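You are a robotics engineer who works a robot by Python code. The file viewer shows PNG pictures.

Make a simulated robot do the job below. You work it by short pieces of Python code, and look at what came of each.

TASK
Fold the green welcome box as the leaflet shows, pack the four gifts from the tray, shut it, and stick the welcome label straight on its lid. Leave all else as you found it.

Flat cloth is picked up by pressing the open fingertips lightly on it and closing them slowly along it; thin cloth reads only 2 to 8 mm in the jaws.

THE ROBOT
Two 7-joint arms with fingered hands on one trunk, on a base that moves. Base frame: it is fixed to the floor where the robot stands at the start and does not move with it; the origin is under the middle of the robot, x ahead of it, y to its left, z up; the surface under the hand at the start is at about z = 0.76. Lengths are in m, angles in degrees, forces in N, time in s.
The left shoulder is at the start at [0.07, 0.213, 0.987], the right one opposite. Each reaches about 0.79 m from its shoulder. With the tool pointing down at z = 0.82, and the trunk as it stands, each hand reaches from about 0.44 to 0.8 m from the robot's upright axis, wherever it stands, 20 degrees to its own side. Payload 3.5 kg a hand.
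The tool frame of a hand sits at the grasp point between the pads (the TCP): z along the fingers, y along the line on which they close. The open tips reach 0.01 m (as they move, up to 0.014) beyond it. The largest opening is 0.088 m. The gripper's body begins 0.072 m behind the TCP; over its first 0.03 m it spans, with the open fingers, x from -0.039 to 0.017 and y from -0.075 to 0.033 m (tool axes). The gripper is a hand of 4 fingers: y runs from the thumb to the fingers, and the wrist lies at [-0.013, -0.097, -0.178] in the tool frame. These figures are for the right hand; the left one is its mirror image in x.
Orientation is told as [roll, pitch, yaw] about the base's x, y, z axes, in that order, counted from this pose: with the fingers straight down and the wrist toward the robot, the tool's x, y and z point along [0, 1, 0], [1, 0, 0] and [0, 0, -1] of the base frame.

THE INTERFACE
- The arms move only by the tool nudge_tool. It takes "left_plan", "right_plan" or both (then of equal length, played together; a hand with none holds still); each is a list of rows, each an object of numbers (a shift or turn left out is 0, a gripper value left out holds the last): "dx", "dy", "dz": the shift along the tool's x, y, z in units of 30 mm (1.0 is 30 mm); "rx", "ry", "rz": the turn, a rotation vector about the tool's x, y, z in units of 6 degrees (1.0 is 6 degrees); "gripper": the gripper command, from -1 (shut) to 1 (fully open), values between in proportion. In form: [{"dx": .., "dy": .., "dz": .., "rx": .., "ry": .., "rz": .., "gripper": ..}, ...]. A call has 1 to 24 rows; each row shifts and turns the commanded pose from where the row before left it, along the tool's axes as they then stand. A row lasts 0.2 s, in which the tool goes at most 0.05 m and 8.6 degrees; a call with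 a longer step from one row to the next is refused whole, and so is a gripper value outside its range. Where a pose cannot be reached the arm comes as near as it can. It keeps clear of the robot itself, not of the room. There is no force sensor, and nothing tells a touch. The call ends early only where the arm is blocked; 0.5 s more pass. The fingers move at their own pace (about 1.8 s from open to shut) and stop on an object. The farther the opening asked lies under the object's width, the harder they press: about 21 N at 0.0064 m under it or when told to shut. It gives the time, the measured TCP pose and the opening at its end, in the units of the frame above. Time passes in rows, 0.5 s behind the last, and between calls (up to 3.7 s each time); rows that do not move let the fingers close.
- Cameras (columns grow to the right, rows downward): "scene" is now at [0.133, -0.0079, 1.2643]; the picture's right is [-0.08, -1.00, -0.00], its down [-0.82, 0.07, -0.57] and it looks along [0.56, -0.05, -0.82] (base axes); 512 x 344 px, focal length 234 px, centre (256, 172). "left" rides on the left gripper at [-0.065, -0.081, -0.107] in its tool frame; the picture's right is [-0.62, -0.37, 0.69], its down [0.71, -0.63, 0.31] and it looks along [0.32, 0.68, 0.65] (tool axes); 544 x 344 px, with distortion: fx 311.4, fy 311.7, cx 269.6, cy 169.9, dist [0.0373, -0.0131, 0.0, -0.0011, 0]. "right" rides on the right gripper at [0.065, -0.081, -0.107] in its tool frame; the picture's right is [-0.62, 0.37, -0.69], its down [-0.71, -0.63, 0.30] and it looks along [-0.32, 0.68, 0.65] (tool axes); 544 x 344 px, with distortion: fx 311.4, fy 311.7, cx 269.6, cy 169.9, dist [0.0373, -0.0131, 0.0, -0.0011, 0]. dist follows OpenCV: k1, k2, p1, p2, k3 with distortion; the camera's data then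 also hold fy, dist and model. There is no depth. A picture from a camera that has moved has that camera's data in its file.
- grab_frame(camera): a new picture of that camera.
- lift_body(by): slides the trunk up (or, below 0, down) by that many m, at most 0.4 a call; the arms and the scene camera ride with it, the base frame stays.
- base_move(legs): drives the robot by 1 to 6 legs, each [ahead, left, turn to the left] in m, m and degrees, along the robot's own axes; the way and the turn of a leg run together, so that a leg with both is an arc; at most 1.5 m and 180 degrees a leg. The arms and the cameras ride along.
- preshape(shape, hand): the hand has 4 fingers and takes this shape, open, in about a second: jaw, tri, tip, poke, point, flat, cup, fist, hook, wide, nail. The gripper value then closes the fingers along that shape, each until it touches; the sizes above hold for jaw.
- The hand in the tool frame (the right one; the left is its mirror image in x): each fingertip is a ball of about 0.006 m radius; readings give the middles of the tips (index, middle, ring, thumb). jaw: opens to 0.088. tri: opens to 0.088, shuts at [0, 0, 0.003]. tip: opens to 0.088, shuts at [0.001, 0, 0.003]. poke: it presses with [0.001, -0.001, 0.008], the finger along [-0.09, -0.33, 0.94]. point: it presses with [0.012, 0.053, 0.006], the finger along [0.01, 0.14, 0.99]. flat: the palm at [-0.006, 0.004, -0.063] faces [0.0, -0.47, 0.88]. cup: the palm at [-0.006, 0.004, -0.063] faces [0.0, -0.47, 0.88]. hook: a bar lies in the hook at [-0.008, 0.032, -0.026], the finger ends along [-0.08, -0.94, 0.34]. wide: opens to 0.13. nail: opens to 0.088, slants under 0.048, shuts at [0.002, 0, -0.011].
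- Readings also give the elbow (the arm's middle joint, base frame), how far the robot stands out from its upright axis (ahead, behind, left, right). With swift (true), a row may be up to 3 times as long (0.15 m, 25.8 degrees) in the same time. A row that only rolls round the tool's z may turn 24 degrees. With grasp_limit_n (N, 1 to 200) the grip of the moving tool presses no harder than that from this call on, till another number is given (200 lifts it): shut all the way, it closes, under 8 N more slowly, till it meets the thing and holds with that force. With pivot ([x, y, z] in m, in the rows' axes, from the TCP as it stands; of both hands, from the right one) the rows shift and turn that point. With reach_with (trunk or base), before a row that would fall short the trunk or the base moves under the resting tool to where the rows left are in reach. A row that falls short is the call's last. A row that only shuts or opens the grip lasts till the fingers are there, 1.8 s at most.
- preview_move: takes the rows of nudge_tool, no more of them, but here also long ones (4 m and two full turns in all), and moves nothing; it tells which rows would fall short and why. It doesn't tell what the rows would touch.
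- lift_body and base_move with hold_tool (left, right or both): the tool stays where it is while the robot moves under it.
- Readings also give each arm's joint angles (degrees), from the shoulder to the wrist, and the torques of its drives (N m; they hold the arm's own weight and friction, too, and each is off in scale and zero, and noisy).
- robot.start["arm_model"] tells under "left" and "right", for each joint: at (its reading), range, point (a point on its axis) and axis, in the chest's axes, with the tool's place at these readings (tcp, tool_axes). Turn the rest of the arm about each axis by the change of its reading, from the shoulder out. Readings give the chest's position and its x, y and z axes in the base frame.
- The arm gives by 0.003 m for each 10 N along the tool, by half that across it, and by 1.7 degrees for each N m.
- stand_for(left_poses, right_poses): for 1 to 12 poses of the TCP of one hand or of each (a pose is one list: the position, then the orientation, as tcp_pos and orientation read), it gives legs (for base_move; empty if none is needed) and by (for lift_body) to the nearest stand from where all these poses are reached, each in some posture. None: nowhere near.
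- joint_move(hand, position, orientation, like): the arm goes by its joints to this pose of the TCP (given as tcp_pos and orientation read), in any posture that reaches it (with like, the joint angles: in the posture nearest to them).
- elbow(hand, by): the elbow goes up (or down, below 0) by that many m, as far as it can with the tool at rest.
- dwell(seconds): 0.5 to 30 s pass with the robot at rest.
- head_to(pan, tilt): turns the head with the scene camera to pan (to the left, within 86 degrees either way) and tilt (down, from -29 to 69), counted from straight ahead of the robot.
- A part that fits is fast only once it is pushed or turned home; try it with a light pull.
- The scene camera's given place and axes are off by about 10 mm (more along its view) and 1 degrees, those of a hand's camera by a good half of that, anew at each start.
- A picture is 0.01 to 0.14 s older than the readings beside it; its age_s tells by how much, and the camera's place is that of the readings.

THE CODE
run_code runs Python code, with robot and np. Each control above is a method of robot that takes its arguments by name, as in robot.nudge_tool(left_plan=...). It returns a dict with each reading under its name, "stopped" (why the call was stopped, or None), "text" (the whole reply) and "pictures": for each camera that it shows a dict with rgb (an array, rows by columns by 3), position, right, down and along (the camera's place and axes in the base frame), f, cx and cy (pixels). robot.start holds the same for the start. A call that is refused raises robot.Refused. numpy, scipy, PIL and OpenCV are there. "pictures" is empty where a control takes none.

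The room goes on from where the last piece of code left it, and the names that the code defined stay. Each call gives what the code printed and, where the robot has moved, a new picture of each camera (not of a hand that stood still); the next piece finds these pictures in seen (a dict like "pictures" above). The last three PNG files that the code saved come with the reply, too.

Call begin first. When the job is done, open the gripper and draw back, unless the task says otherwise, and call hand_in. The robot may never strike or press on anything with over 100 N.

Request:
begin()

```text
The code runs in /workdir/runs/start0.
t: 0.0
left_tcp_pos: [0.5416, 0.1511, 1.0587]
left_orientation: [0.0, 0.1, 0.1]
left_finger_gap: 0.0876
left_shape: jaw
left_fingertips: [[-0.0054, 0.0487, 0.0022], [0.009, 0.0497, 0.003], [0.023, 0.0496, -0.0011], [0.0006, -0.0504, 0.0006]]
left_joint angles: [168.9, 1.8, 13.9, 91.5, 15.2, -40.4, -1.8]
left_joint torques: [8.6, 1.32, 0.39, -6.32, -0.03, 0.57, 0.04]
left_elbow: [0.1544, 0.2154, 1.2726]
right_tcp_pos: [0.4755, -0.2991, 0.9998]
right_orientation: [0.1, 0.1, 0.1]
right_finger_gap: 0.0878
right_shape: jaw
right_fingertips: [[0.0046, 0.0492, 0.0015], [-0.0093, 0.0499, 0.0027], [-0.0222, 0.0494, -0.0008], [0.0004, -0.0509, 0.0014]]
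right_joint angles: [169.9, 45.9, 34.3, 108.9, 60.3, -19.9, -36.0]
right_joint torques: [8.11, -6.63, 4.67, -3.68, -0.44, 0.34, 0.08]
right_elbow: [0.1292, -0.4139, 1.1943]
trunk travel left (down, up): [-0.55, 0.29]
robot x, y, heading: [-0.0014, 0.0017, 0.2]
stands out: [0.605, 0.265, 0.269, 0.493]
chest position: [0.0025, -0.001, 0.9868]
chest axes: [[1.0, 0.0, -0.0024], [0.0, 1.0, 0.0009], [0.0024, -0.0009, 1.0]]
head pan, tilt: [-4.8, 55.4]
at 0 s; pictures: scene, right, left
```

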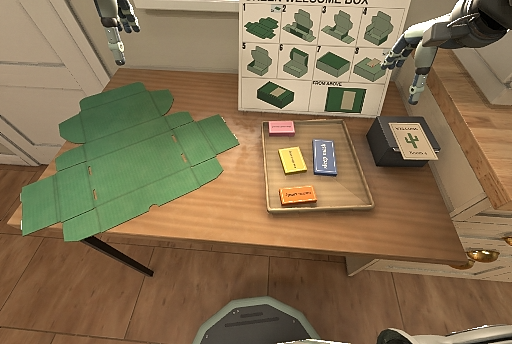

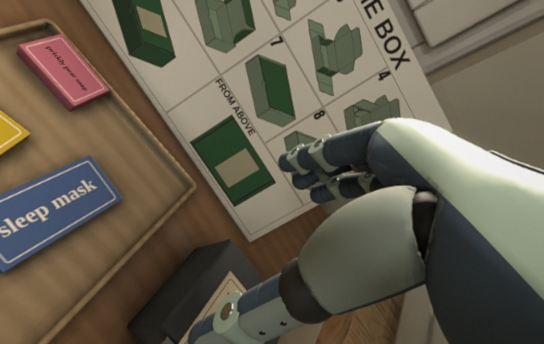

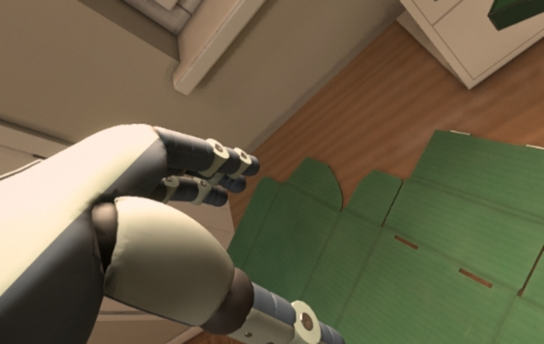

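```python
from PIL import Image
import cv2, json
print(robot.start.keys())
print(robot.start['text'])
print(json.dumps(robot.start['arm_model'],default=str))
P=robot.start['pictures']
for k,v in P.items():
    print(k,{a:(b if a!='rgb' else b.shape) for a,b in v.items()})
im=Image.fromarray(P['scene']['rgb'])
im.resize((1536,1032),Image.LANCZOS).save('s0.png')
im.crop((230,0,420,125)).resize((1520,1000),Image.LANCZOS).save('s1.png')
import time
```

```text
dict_keys(['stopped', 'text', 't', 'left_tcp_pos', 'left_orientation', 'left_finger_gap', 'left_shape', 'left_fingertips', 'left_joint angles', 'left_joint torques', 'left_elbow', 'right_tcp_pos', 'right_orientation', 'right_finger_gap', 'right_shape', 'right_fingertips', 'right_joint angles', 'right_joint torques', 'right_elbow', 'trunk travel left (down, up)', 'robot x, y, heading', 'stands out', 'chest position', 'chest axes', 'head pan, tilt', 'pictures', 'arm_model'])
t: 0.0
left_tcp_pos: [0.5416, 0.1511, 1.0587]
left_orientation: [0.0, 0.1, 0.1]
left_finger_gap: 0.0876
left_shape: jaw
left_fingertips: [[-0.0054, 0.0487, 0.0022], [0.009, 0.0497, 0.003], [0.023, 0.0496, -0.0011], [0.0006, -0.0504, 0.0006]]
left_joint angles: [168.9, 1.8, 13.9, 91.5, 15.2, -40.4, -1.8]
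left_joint torques: [8.6, 1.32, 0.39, -6.32, -0.03, 0.57, 0.04]
left_elbow: [0.1544, 0.2154, 1.2726]
right_tcp_pos: [0.4755, -0.2991, 0.9998]
right_orientation: [0.1, 0.1, 0.1]
right_finger_gap: 0.0878
right_shape: jaw
right_fingertips: [[0.0046, 0.0492, 0.0015], [-0.0093, 0.0499, 0.0027], [-0.0222, 0.0494, -0.0008], [0.0004, -0.0509, 0.0014]]
right_joint angles: [169.9, 45.9, 34.3, 108.9, 60.3, -19.9, -36.0]
right_joint torques: [8.11, -6.63, 4.67, -3.68, -0.44, 0.34, 0.08]
right_elbow: [0.1292, -0.4139, 1.1943]
trunk travel left (down, up): [-0.55, 0.29]
robot x, y, heading: [-0.0014, 0.0017, 0.2]
stands out: [0.605, 0.265, 0.269, 0.493]
chest position: [0.0025, -0.001, 0.9868]
chest axes: [[1.0, 0.0, -0.0024], [0.0, 1.0, 0.0009], [0.0024, -0.0009, 1.0]]
head pan, tilt: [-4.8, 55.4]
{"left": {"at": [168.86, 1.76, 13.92, 91.45, 15.16, -40.35, -1.85], "range": [[-66.0, 170.0], [-23.0, 147.0], [-147.0, 147.0], [2.0, 144.0], [-84.0, 84.0], [-115.0, 115.0], [-172.0, 172.0]], "point": [[0.0676, 0.1463, 0.0002], [0.0676, 0.2138, 0.0001], [0.0845, 0.2166, 0.087], [0.1515, 0.2161, 0.2845], [0.368, 0.1634, 0.2679], [0.4386, 0.1649, 0.2523], [0.4719, 0.1648, 0.2085]], "axis": [[0.0, -1.0, 0.0009], [-0.9816, 0.0002, 0.1908], [-0.1908, -0.0315, -0.9811], [0.2305, 0.9701, -0.076], [0.2149, 0.0254, 0.9763], [0.0257, -0.9995, 0.0204], [-0.6049, 0.0007, 0.7963]], "slides": [false, false, false, false, false, false, false], "tcp": [0.5362, 0.1521, 0.0748], "tool_axes": [[0.0, 1.0, -0.0008], [1.0, 0.0, 0.0038], [0.0038, -0.0008, -1.0]]}, "right": {"at": [169.91, 45.93, 34.34, 108.87, 60.34, -19.89, -36.02], "range": [[-66.0, 170.0], [-23.0, 147.0], [-147.0, 147.0], [2.0, 144.0], [-84.0, 84.0], [-115.0, 115.0], [-172.0, 172.0]], "point": [[0.0676, -0.1445, 0.0005], [0.0676, -0.212, 0.0005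], [0.0783, -0.2756, 0.0612], [0.1286, -0.4125, 0.2103], [0.3168, -0.2947, 0.236], [0.3738, -0.3092, 0.1939], [0.4071, -0.3093, 0.1501]], "axis": [[0.0, -1.0, 0.0009], [0.9849, -0.0002, -0.1729], [0.1202, -0.7178, 0.6858], [-0.453, 0.575, 0.6813], [-0.3995, 0.5523, -0.7317], [-0.4684, -0.8091, -0.3549], [0.6051, -0.001, -0.7962]], "slides": [false, false, false, false, false, false, false], "tcp": [0.4714, -0.2968, 0.0164], "tool_axes": [[0.0002, 1.0, -0.0011], [1.0, -0.0002, 0.0041], [0.0041, -0.0011, -1.0]]}}
scene {'position': array([ 0.133 , -0.0079,  1.2643]), 'right': array([-8.430e-02, -9.964e-01, -7.000e-04]), 'down': array([-0.8219,  0.07  , -0.5653]), 'along': array([ 0.5633, -0.0471, -0.8249]), 'f': 234.1, 'cx': 256.0, 'cy': 172.0, 'age_s': 0.046, 'rgb': (344, 512, 3)}
right {'position': array([ 0.3949, -0.2328,  1.1072]), 'right': array([ 0.3697, -0.6195,  0.6925]), 'down': array([-0.6299, -0.7151, -0.3033]), 'along': array([ 0.6831, -0.324 , -0.6545]), 'f': 311.4, 'cx': 269.6, 'cy': 169.9, 'fy': 311.7, 'dist': array([ 0.0373, -0.0131,  0.    , -0.0011,  0.    ]), 'model': 'radial', 'age_s': 0.037, 'rgb': (344, 544, 3)}
left {'position': array([0.4602, 0.0853, 1.1661]), 'right': array([-0.369 , -0.6193, -0.693 ]), 'down': array([-0.6303,  0.7148, -0.3032]), 'along': array([ 0.6831,  0.3249, -0.6541]), 'f': 311.4, 'cx': 269.6, 'cy': 169.9, 'fy': 311.7, 'dist': array([ 0.0373, -0.0131,  0.    , -0.0011,  0.    ]), 'model': 'radial', 'age_s': 0.017, 'rgb': (344, 544, 3)}
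at 0 s; pictures: s0.png, s1.png
```

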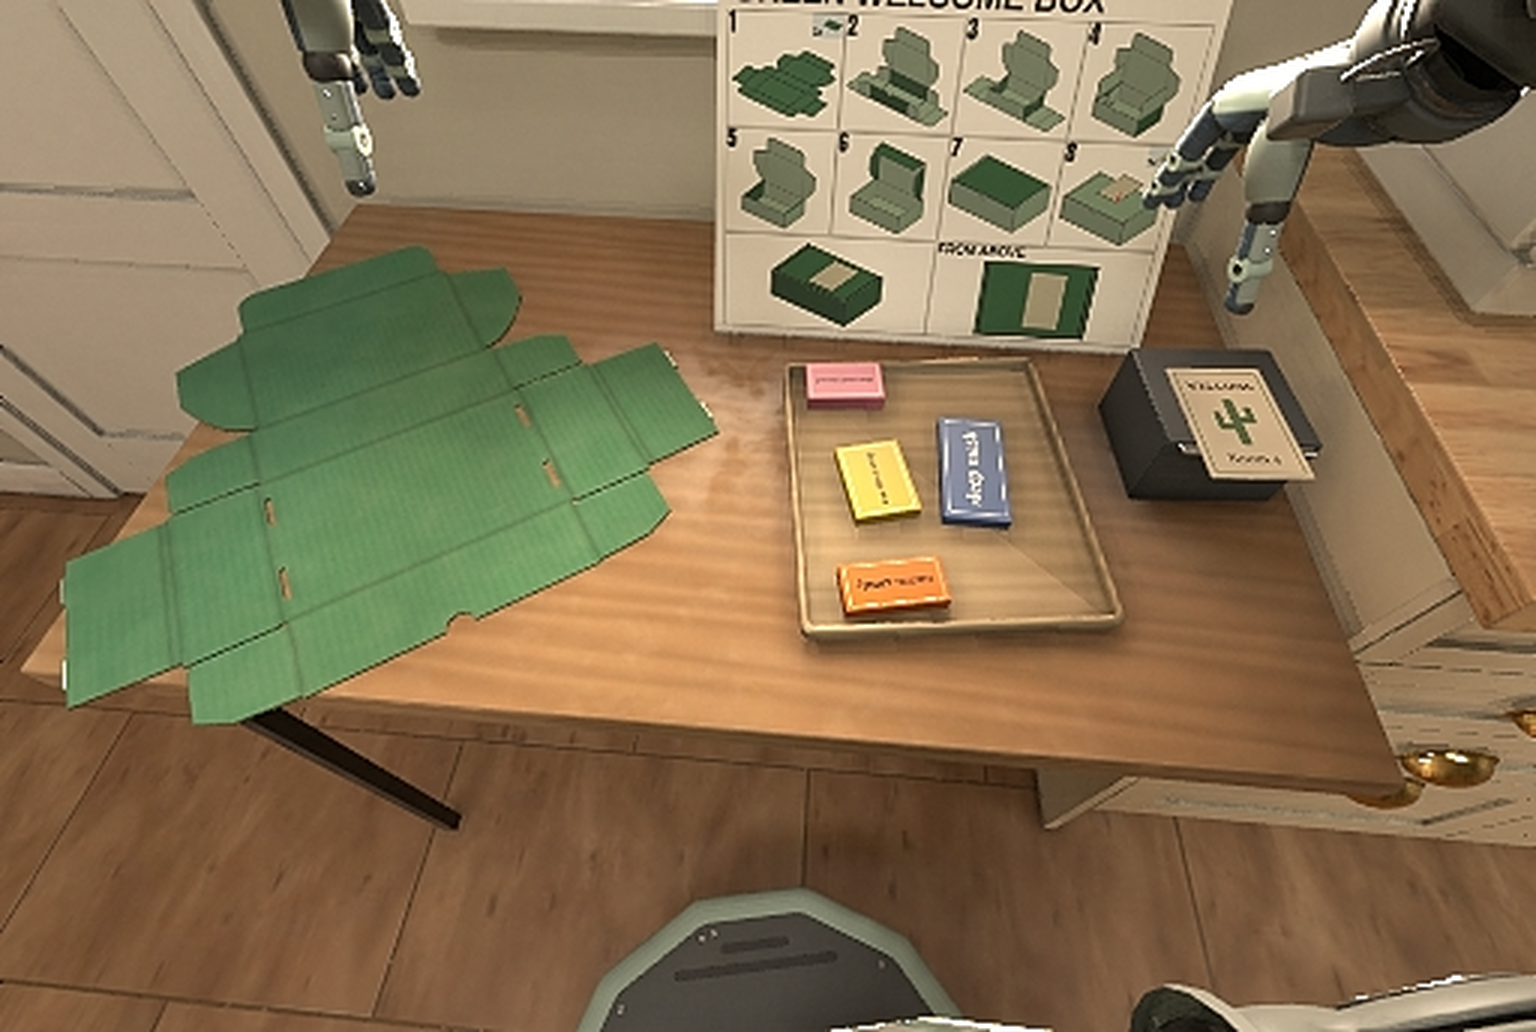

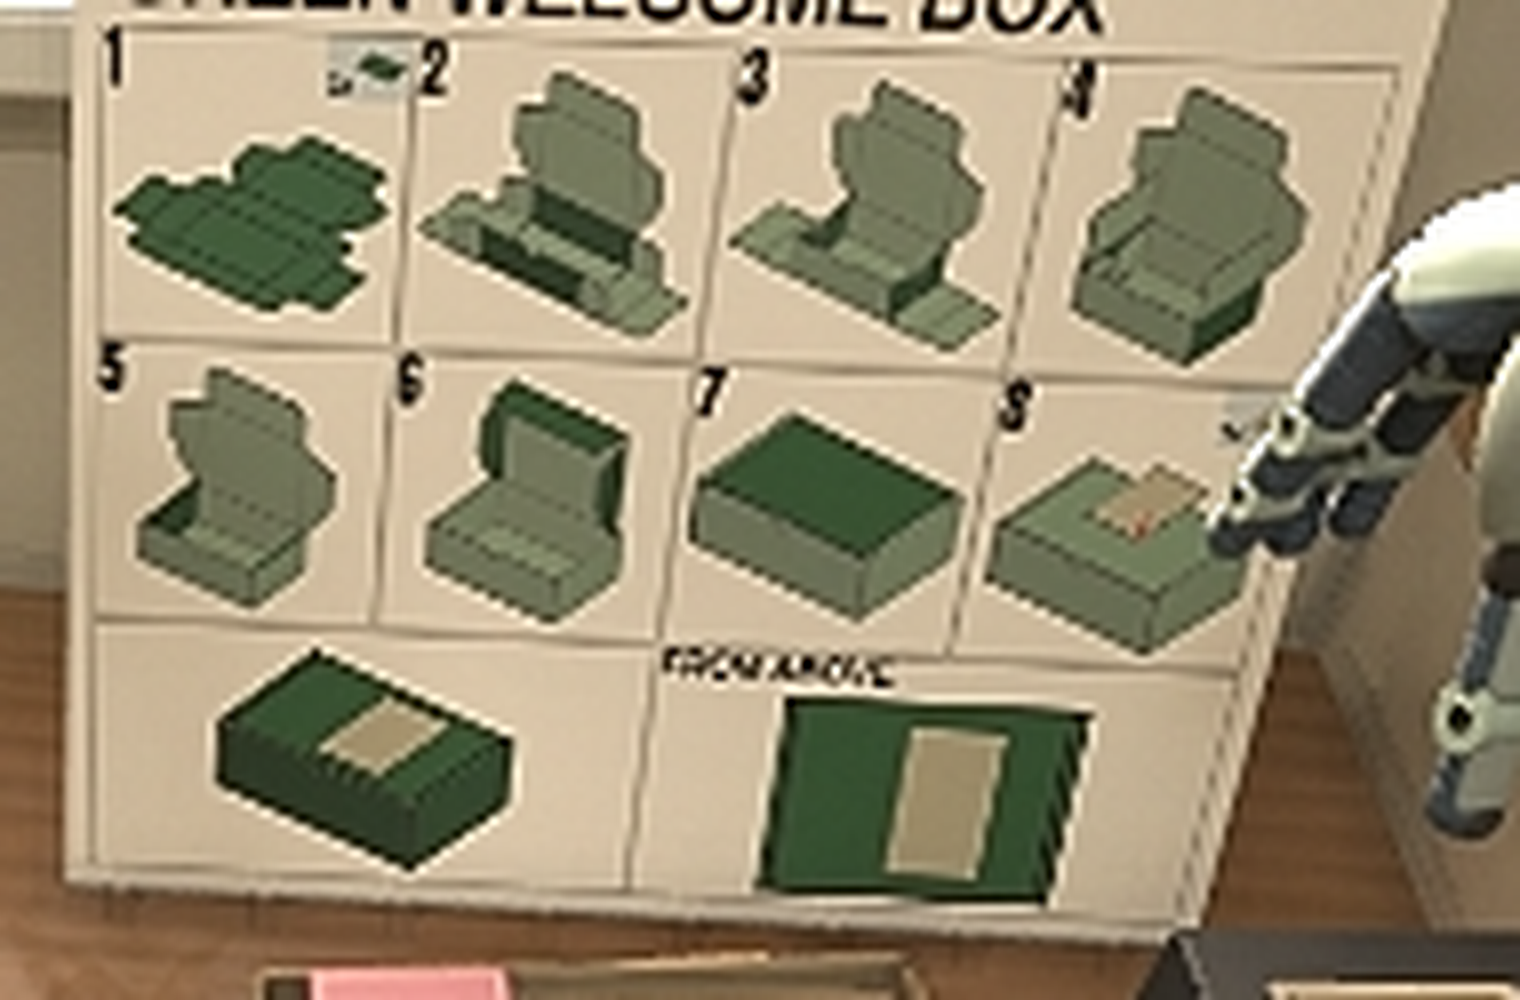

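```python
from scipy.spatial.transform import Rotation as Rot, Slerp
np.set_printoptions(precision=4,suppress=True,linewidth=160)
R0=np.array([[0,1,0],[1,0,0],[0,0,-1.]]).T
def o2R(o): return Rot.from_euler('xyz',o,degrees=True).as_matrix()@R0
def R2o(R): return Rot.from_matrix(R@R0.T).as_euler('xyz',degrees=True)
def Kd(c):
    K=np.array([[c['f'],0,c['cx']],[0,c.get('fy',c['f']),c['cy']],[0,0,1.]])
    d=np.array(c.get('dist',np.zeros(5)),float)
    return K,d
def camR(c):
    M=np.array([c['right'],c['down'],c['along']],float).T
    u,s,vt=np.linalg.svd(M); return u@vt
def ray(c,uv):
    K,d=Kd(c)
    p=cv2.undistortPoints(np.array(uv,float).reshape(-1,1,2),K,d).reshape(-1,2)
    v=np.c_[p,np.ones(len(p))]@camR(c).T
    return v/np.linalg.norm(v,axis=1,keepdims=True)
def onz(c,uv,z):
    v=ray(c,uv); o=np.array(c['position'])
    return o+v*((z-o[2])/v[:,2])[:,None]
def proj(c,P):
    K,d=Kd(c); P=np.array(P,float).reshape(-1,3)
    q=(P-np.array(c['position']))@camR(c)
    uv,_=cv2.projectPoints(q,np.zeros(3),np.zeros(3),K,d)
    return uv.reshape(-1,2)
def warp(c,origin,ex,ey,w,h,res):
    # picture of a plane: origin + i*res*ex + j*res*ey
    ii,jj=np.meshgrid(np.arange(w),np.arange(h))
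    Pw=np.array(origin)+ii[...,None]*res*np.array(ex)+jj[...,None]*res*np.array(ey)
    q=(Pw.reshape(-1,3)-np.array(c['position']))@camR(c)
    K,d=Kd(c)
    x=q[:,0]/q[:,2];y=q[:,1]/q[:,2];r2=x*x+y*y
    rad=1+d[0]*r2+d[1]*r2*r2
    xd=x*rad+2*d[2]*x*y+d[3]*(r2+2*x*x); yd=y*rad+d[2]*(r2+2*y*y)+2*d[3]*x*y
    u=K[0,0]*xd+K[0,2]; v=K[1,1]*yd+K[1,2]
    bad=(q[:,2]<0.01)|(r2>2.5); u[bad]=-10;v[bad]=-10
    return cv2.remap(c['rgb'],u.reshape(h,w).astype('f4'),v.reshape(h,w).astype('f4'),cv2.INTER_CUBIC)
def top(c,x0,x1,y0,y1,z,res=0.001,grid=0.05,name=None):
    w=int((y1-y0)/res);h=int((x1-x0)/res)
    im=warp(c,[x1,y1,z],[0,-1,0],[-1,0,0],w,h,res).copy()
    if grid:
        for x in np.arange(np.ceil(x0/grid)*grid,x1,grid):
            j=int(round((x1-x)/res)); cv2.putText(im,'%.2f'%x,(2,j-2),0,0.4,(255,255,0),1)
            for y in np.arange(np.ceil(y0/grid)*grid,y1,grid):
                i=int(round((y1-y)/res)); cv2.drawMarker(im,(i,j),(255,255,0),cv2.MARKER_CROSS,7,1)
        for y in np.arange(np.ceil(y0/grid)*grid,y1,grid):
            i=int(round((y1-y)/res)); cv2.putText(im,'%.2f'%y,(i-14,12),0,0.4,(255,255,0),1)
    if name: Image.fromarray(im).save(name)
    return im
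S0=robot.start['pictures']['scene']
top(S0,0.2,0.9,-0.55,0.7,0.76,res=0.0008,name='t0.png');
```

```text
at 0 s; pictures: t0.png
```

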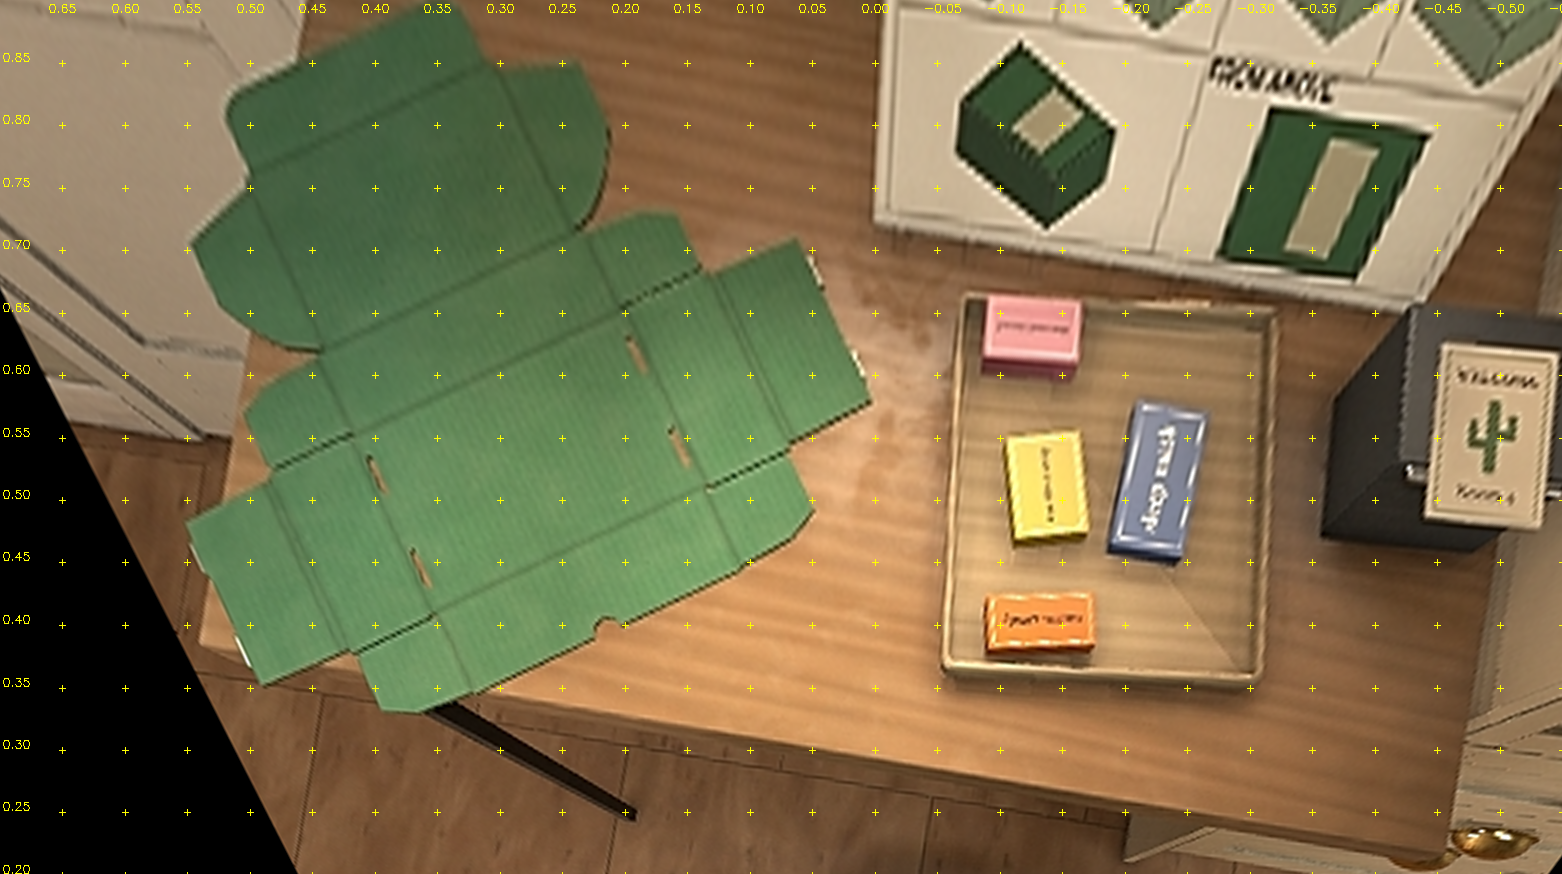

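```python
ST={'r':robot.start}
CMD={}
def meas(h,r=None):
    r=r or ST['r']
    return np.array(r[h+'_tcp_pos'],float),o2R(r[h+'_orientation'])
def sync(h=None):
    for k in ([h] if h else ['left','right']): CMD[k]=meas(k)
sync()
PICS=dict(robot.start['pictures'])
def upd(r):
    ST['r']=r
    for k,v in r.get('pictures',{}).items(): PICS[k]=v
    if r.get('stopped'): print('STOPPED:',r['stopped'])
    return r
def show(hs=('left','right')):
    r=ST['r']
    for h in hs:
        p,R=meas(h); pc,Rc=CMD[h]
        print(h,'p',p,'o',r[h+'_orientation'],'gap',r[h+'_finger_gap'],'err',(p-pc).round(4),'rerr',np.degrees(Rot.from_matrix(R@Rc.T).as_rotvec()).round(1),'q',r[h+'_joint angles'])
def rows_from(p,R,poses,grips=None):
    rows=[]
    for i,(p2,R2) in enumerate(poses):
        d=R.T@(p2-p)/0.03; rv=np.degrees(Rot.from_matrix(R.T@R2).as_rotvec())/6
        row=dict(dx=float(d[0]),dy=float(d[1]),dz=float(d[2]),rx=float(rv[0]),ry=float(rv[1]),rz=float(rv[2]))
        if grips is not None and grips[i] is not None: row['gripper']=float(grips[i])
        rows.append(row); p,R=p2,R2
    return rows
def interp(a,b,n):
    s=Slerp([0,1],Rot.from_matrix([a[1],b[1]]))
    return [(a[0]+(b[0]-a[0])*t,s(t).as_matrix()) for t in np.arange(1,n+1)/n]
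def nsteps(a,b,v,w):
    ang=np.degrees(Rot.from_matrix(a[1].T@b[1]).magnitude())
    return max(1,int(np.ceil(max(np.linalg.norm(b[0]-a[0])/v,ang/w))))
def pose(p,o=None,h=None):
    if o is None: R=CMD[h][1]
    else:
        o=np.array(o,float); R=o if o.shape==(3,3) else o2R(o)
    return (np.array(p,float),R)
def play(L=None,Rr=None,gl=None,gr=None,**kw):
    n=len(L if L is not None else Rr); r=None
    for s in range(0,n,24):
        a={}
        if L is not None: a['left_plan']=rows_from(*CMD['left'],L[s:s+24],gl[s:s+24] if gl else None)
        if Rr is not None: a['right_plan']=rows_from(*CMD['right'],Rr[s:s+24],gr[s:s+24] if gr else None)
        r=upd(robot.nudge_tool(**a,**kw))
        if L is not None: CMD['left']=L[s:s+24][-1]
        if Rr is not None: CMD['right']=Rr[s:s+24][-1]
        if r['stopped']:
            print(r['text'][:600]); sync(); return r
    return r
def go(left=None,right=None,v=0.035,w=7,gl=None,gr=None,**kw):
    # left/right: a pose or a list of poses (way points; equal count if both)
    def ls(x): return None if x is None else (x if isinstance(x,list) else [x])
    left,right=ls(left),ls(right)
    m=len(left or right); L=[] if left else None; Rr=[] if right else None
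    a,b=CMD['left'],CMD['right']
    for i in range(m):
        n=max(nsteps(a,left[i],v,w) if left else 1,nsteps(b,right[i],v,w) if right else 1)
        if left: L+=interp(a,left[i],n); a=left[i]
        if right: Rr+=interp(b,right[i],n); b=right[i]
    n=len(L or Rr)
    return play(L,Rr,[gl]+[None]*(n-1) if gl is not None else None,[gr]+[None]*(n-1) if gr is not None else None,**kw)
def big(cam,name=None,s=2.5,crop=None):
    im=Image.fromarray(PICS[cam]['rgb'] if isinstance(cam,str) else cam['rgb'])
    if crop: im=im.crop(crop)
    im=im.resize((int(im.width*s),int(im.height*s)),Image.LANCZOS); im.save(name or (cam+'_big.png'))
def grab(cam):
    r=robot.grab_frame(camera=cam); PICS[cam]=r['pictures'][cam]; return PICS[cam]
r=go(right=pose([0.50,-0.36,1.03],[0,-30,10]))
print(r['text']); show()
big('right')
```

```text
t: 2.1
left_tcp_pos: [0.5418, 0.1511, 1.0591]
left_orientation: [0.0, 0.1, 0.1]
left_finger_gap: 0.0876
left_shape: jaw
left_fingertips: [[-0.0054, 0.0487, 0.0022], [0.009, 0.0497, 0.003], [0.023, 0.0496, -0.0011], [0.0006, -0.0504, 0.0006]]
left_joint angles: [168.7, 1.8, 13.9, 91.4, 15.1, -40.4, -1.9]
left_joint torques: [8.61, 1.17, 0.66, -6.51, -0.04, 0.56, 0.08]
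left_elbow: [0.1531, 0.2163, 1.2716]
right_tcp_pos: [0.4991, -0.3582, 1.03]
right_orientation: [0.3, -29.9, 9.7]
right_finger_gap: 0.0878
right_shape: jaw
right_fingertips: [[0.0046, 0.0492, 0.0015], [-0.0093, 0.0499, 0.0027], [-0.0222, 0.0494, -0.0008], [0.0004, -0.0509, 0.0014]]
right_joint angles: [169.6, 82.2, 49.1, 115.1, 58.9, 2.2, -64.4]
right_joint torques: [6.87, -11.09, 5.88, -1.71, -1.09, 0.32, 0.11]
right_elbow: [0.1037, -0.5038, 1.0456]
right joints allow a turn about the tool's z of: [250.0, -200.0]
trunk travel left (down, up): [-0.55, 0.29]
robot x, y, heading: [-0.0014, 0.0017, 0.2]
stands out: [0.606, 0.265, 0.268, 0.571]
chest position: [0.0025, -0.0007, 0.9872]
chest axes: [[1.0, 0.0, -0.0022], [0.0, 1.0, 0.0014], [0.0022, -0.0014, 1.0]]
head pan, tilt: [-4.8, 55.4]
left p [0.5418 0.1511 1.0591] o [0.0, 0.1, 0.1] gap 0.0876 err [0.0002 0.     0.0004] rerr [0. 0. 0.] q [168.7, 1.8, 13.9, 91.4, 15.1, -40.4, -1.9]
right p [ 0.4991 -0.3582  1.03  ] o [0.3, -29.9, 9.7] gap 0.0878 err [-0.0009  0.0018  0.    ] rerr [ 0.2  0.1 -0.2] q [169.6, 82.2, 49.1, 115.1, 58.9, 2.2, -64.4]
at 2 s; pictures: scene, right, right_big.png
```

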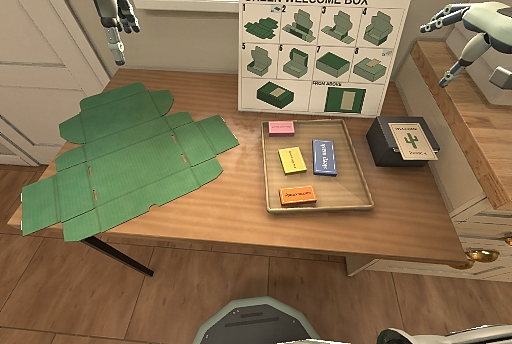

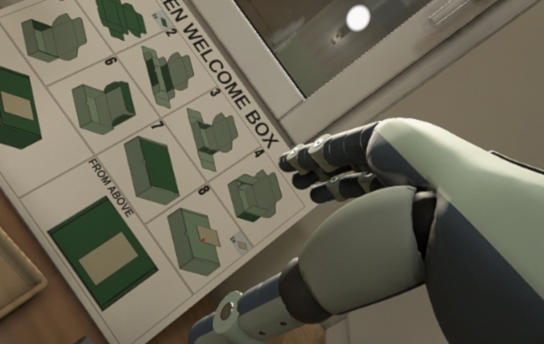

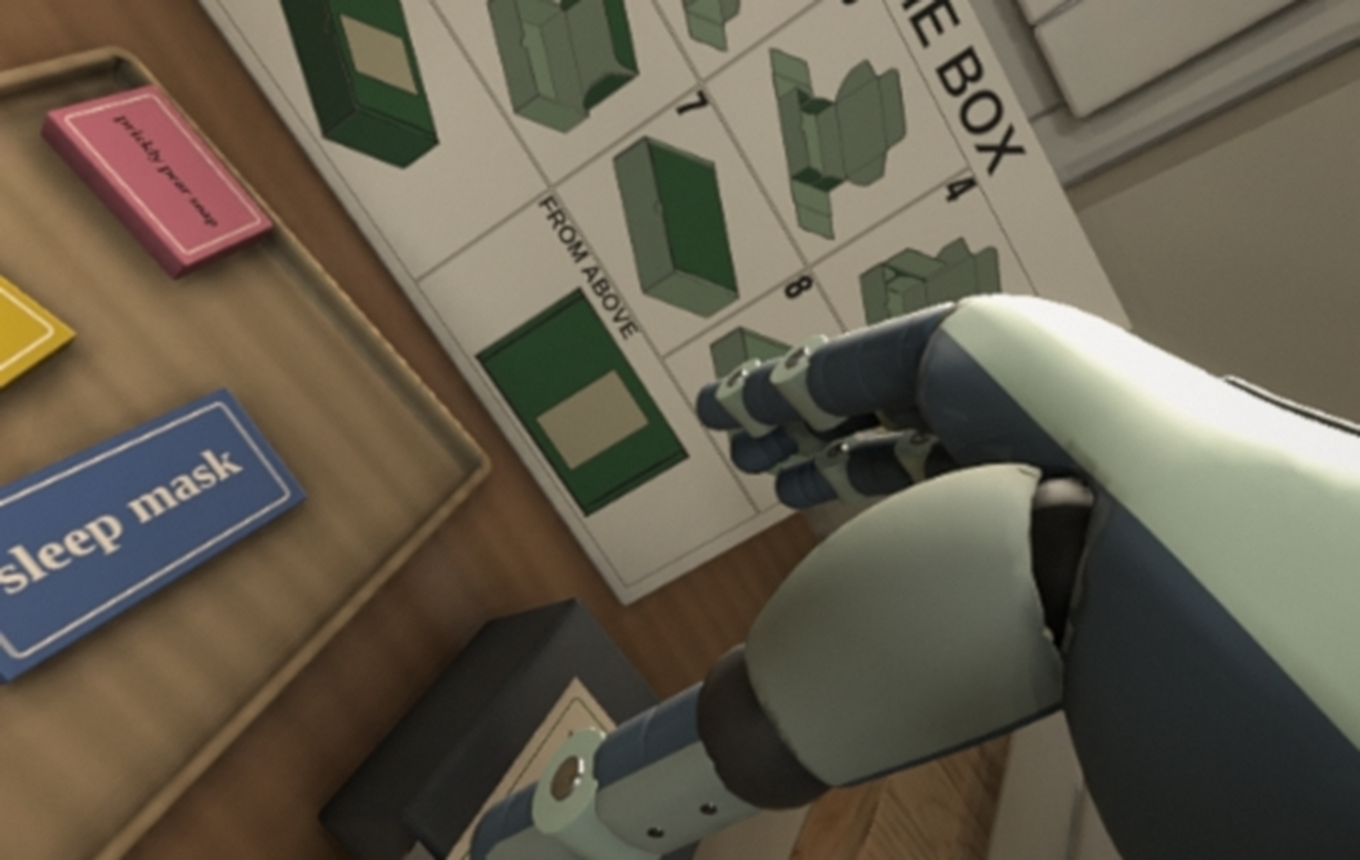

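```python
A1=grab('right')
# leaflet plane from scene picture: bottom corners on the table
bl,br=onz(S0,[[716/3,330/3],[1146/3,351/3]],0.76)
print(bl,br)
r=go(right=pose([0.545,-0.30,1.04],[0,-25,25])); show(['right'])
A2=grab('right')
def rect(c,lean,name,res=0.0003):
    ex=(br-bl)/np.linalg.norm(br-bl); n=np.cross([0,0,1],ex)
    up=np.array([0,0,1])*np.cos(np.radians(lean))+n*np.sin(np.radians(lean))
    im=warp(c,bl-0.02*ex+0.36*up,ex,-up,int(0.48/res),int(0.38/res),res)
    Image.fromarray(im).save(name)
rect(A1,15,'a1.png');rect(A2,15,'a2.png')
```

```text
[ 0.721  -0.0018  0.76  ] [ 0.6508 -0.4447  0.76  ]
right p [ 0.5442 -0.2992  1.0419] o [-0.1, -24.8, 25.1] gap 0.0878 err [-0.0008  0.0008  0.0019] rerr [-0.2  0.1  0.1] q [150.9, 67.4, 58.7, 100.9, 48.6, -13.5, -69.7]
at 3 s; pictures: scene, right, a1.png, a2.png
```

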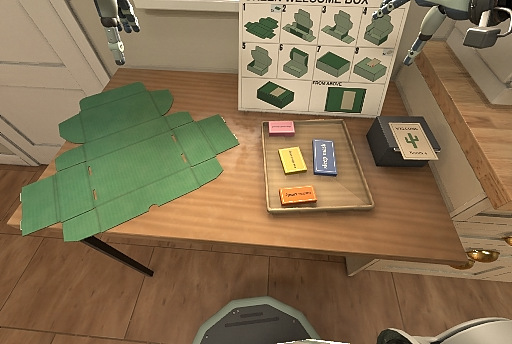

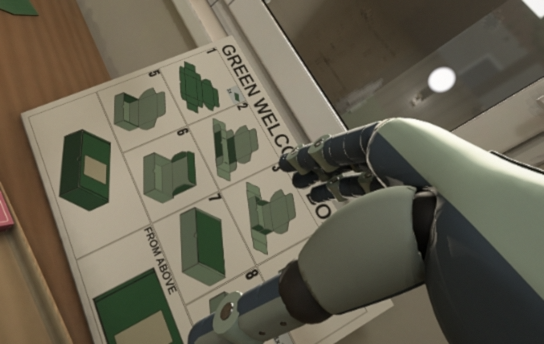

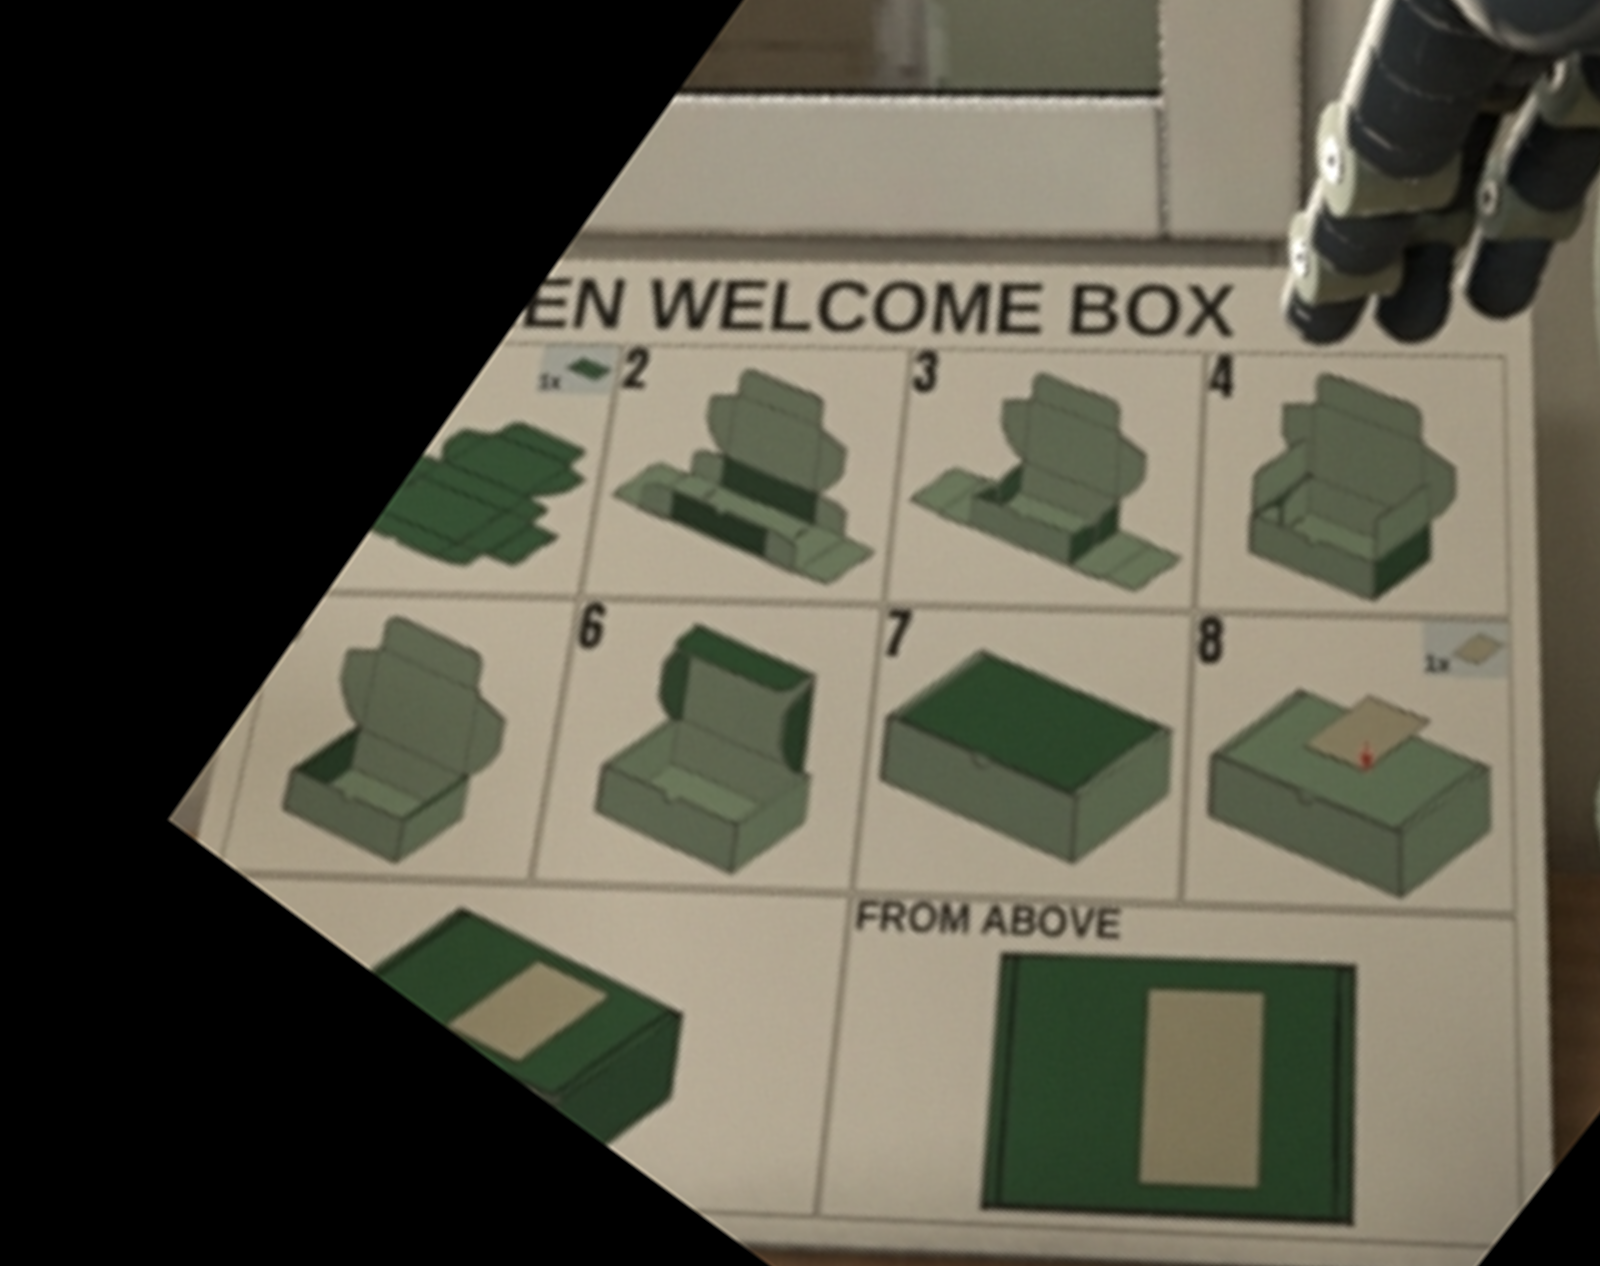

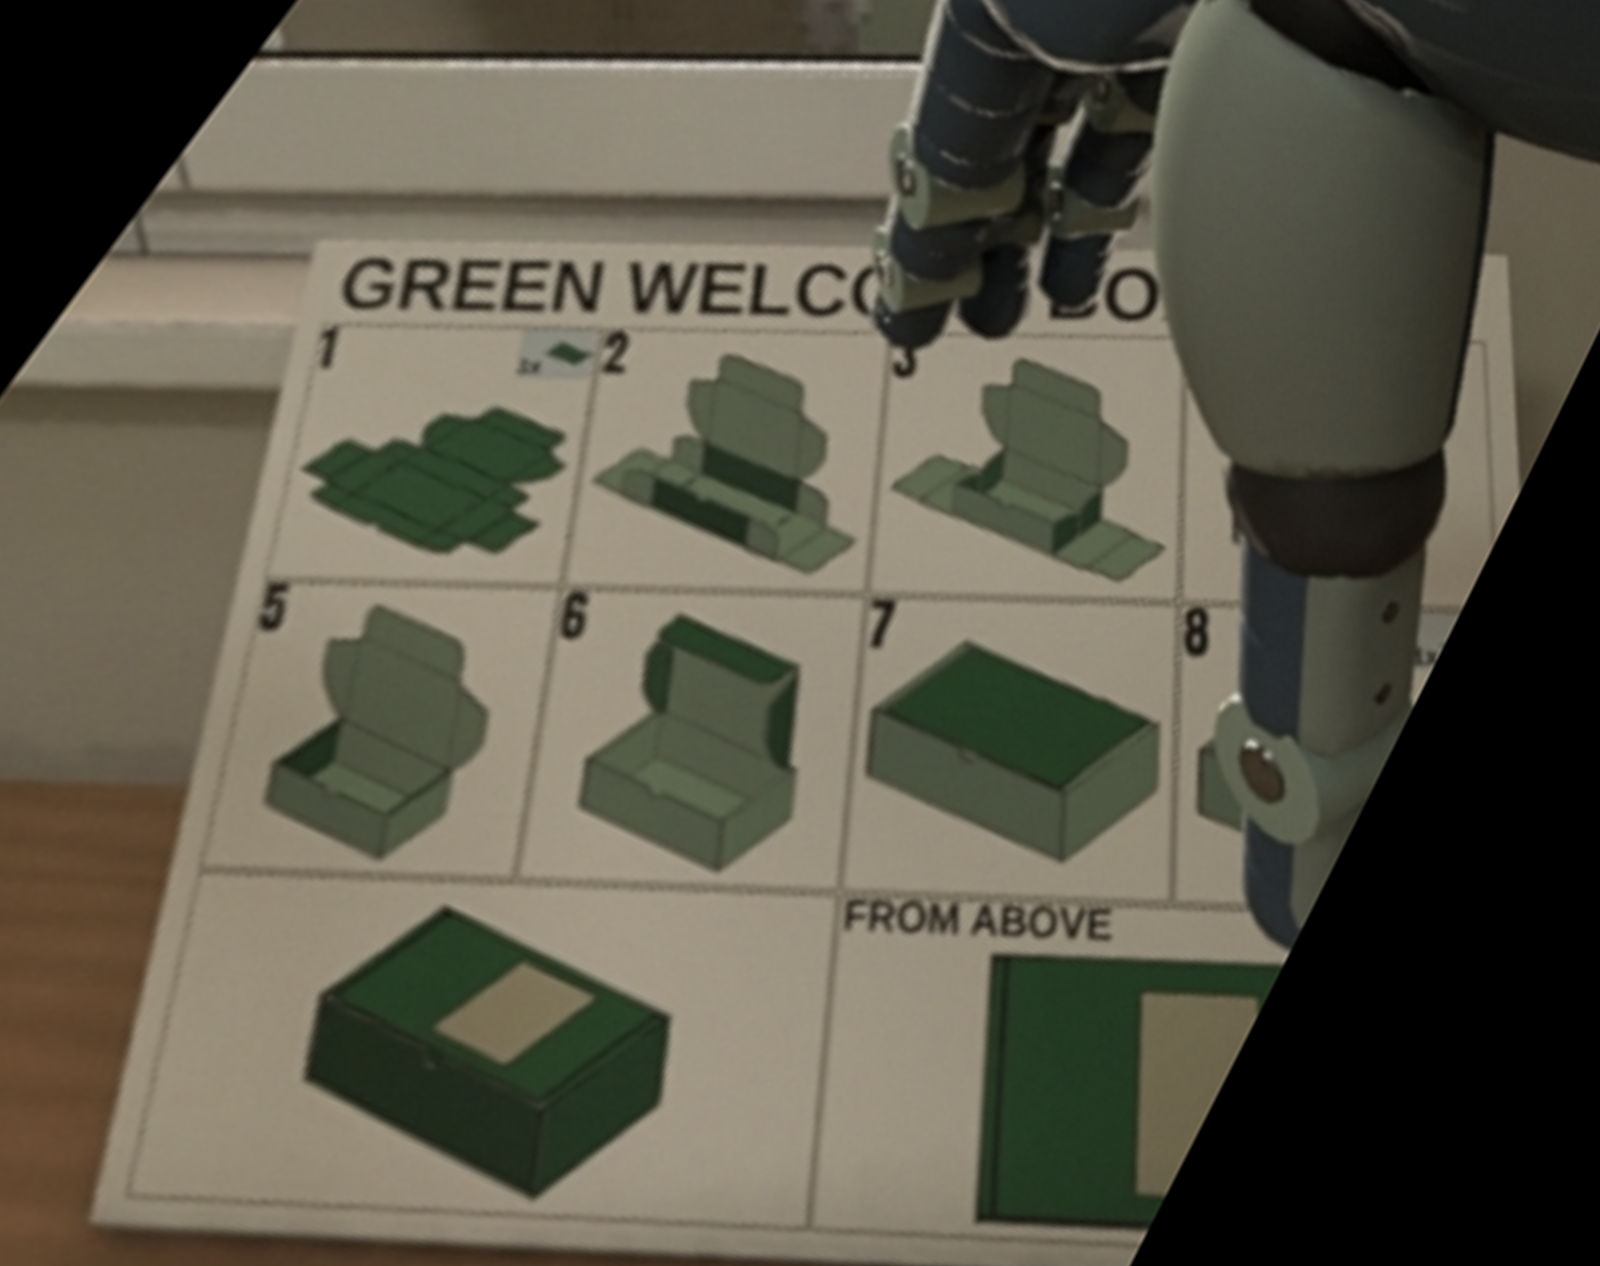

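```python
H=cv2.getPerspectiveTransform(np.float32([[1002,953],[1357,965],[1354,1225],[981,1208]]),np.float32([[-.5,.5],[.5,.5],[.5,-.5],[-.5,-.5]]))
print(cv2.perspectiveTransform(np.float32([[[1148,989],[1265,993],[1258,1188],[1139,1183]]]),H))
go(right=pose([0.46,-0.22,1.02],[0,0,10]),left=pose([0.48,0.20,1.02],[0,0,-10]))
r=upd(robot.base_move(legs=[[0.02,0.05,24]])); sync(); print(r['text'])
r=upd(robot.head_to(pan=0,tilt=50))
S1=grab('scene'); big('scene',s=3)
```

```text
[[[-0.0802  0.374 ]
  [ 0.2465  0.3745]
  [ 0.2433 -0.3795]
  [-0.0768 -0.3804]]]
t: 7.1
left_tcp_pos: [0.3624, 0.4314, 1.0219]
left_orientation: [0.1, 0.0, 14.3]
left_finger_gap: 0.0876
left_shape: jaw
left_fingertips: [[-0.0054, 0.0487, 0.0022], [0.009, 0.0497, 0.003], [0.023, 0.0496, -0.0011], [0.0006, -0.0504, 0.0006]]
left_joint angles: [170.4, 32.3, 34.7, 109.6, 45.7, -26.9, -27.5]
left_joint torques: [6.71, -2.33, 4.44, -5.43, -0.27, 0.54, 0.04]
left_elbow: [-0.0142, 0.4332, 1.2379]
right_tcp_pos: [0.5176, 0.0408, 1.0208]
right_orientation: [-0.1, 0.0, 34.4]
right_finger_gap: 0.0878
right_shape: jaw
right_fingertips: [[0.0046, 0.0492, 0.0015], [-0.0093, 0.0499, 0.0027], [-0.0222, 0.0494, -0.0008], [0.0004, -0.0509, 0.0014]]
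right_joint angles: [155.6, 47.2, 63.9, 110.0, 74.1, -19.5, -36.6]
right_joint torques: [8.26, -4.87, 4.7, -3.88, -0.58, 0.34, 0.09]
right_elbow: [0.3366, -0.2546, 1.1811]
trunk travel left (down, up): [-0.55, 0.29]
robot x, y, heading: [0.0063, 0.0488, 24.2]
stands out: [0.544, 0.265, 0.43, 0.486]
chest position: [0.0121, 0.052, 0.9866]
chest axes: [[0.9109, 0.4126, -0.0021], [-0.4126, 0.9109, 0.0012], [0.0024, -0.0002, 1.0]]
head pan, tilt: [-4.8, 55.4]
at 8 s; pictures: scene, right, left, scene_big.png
```

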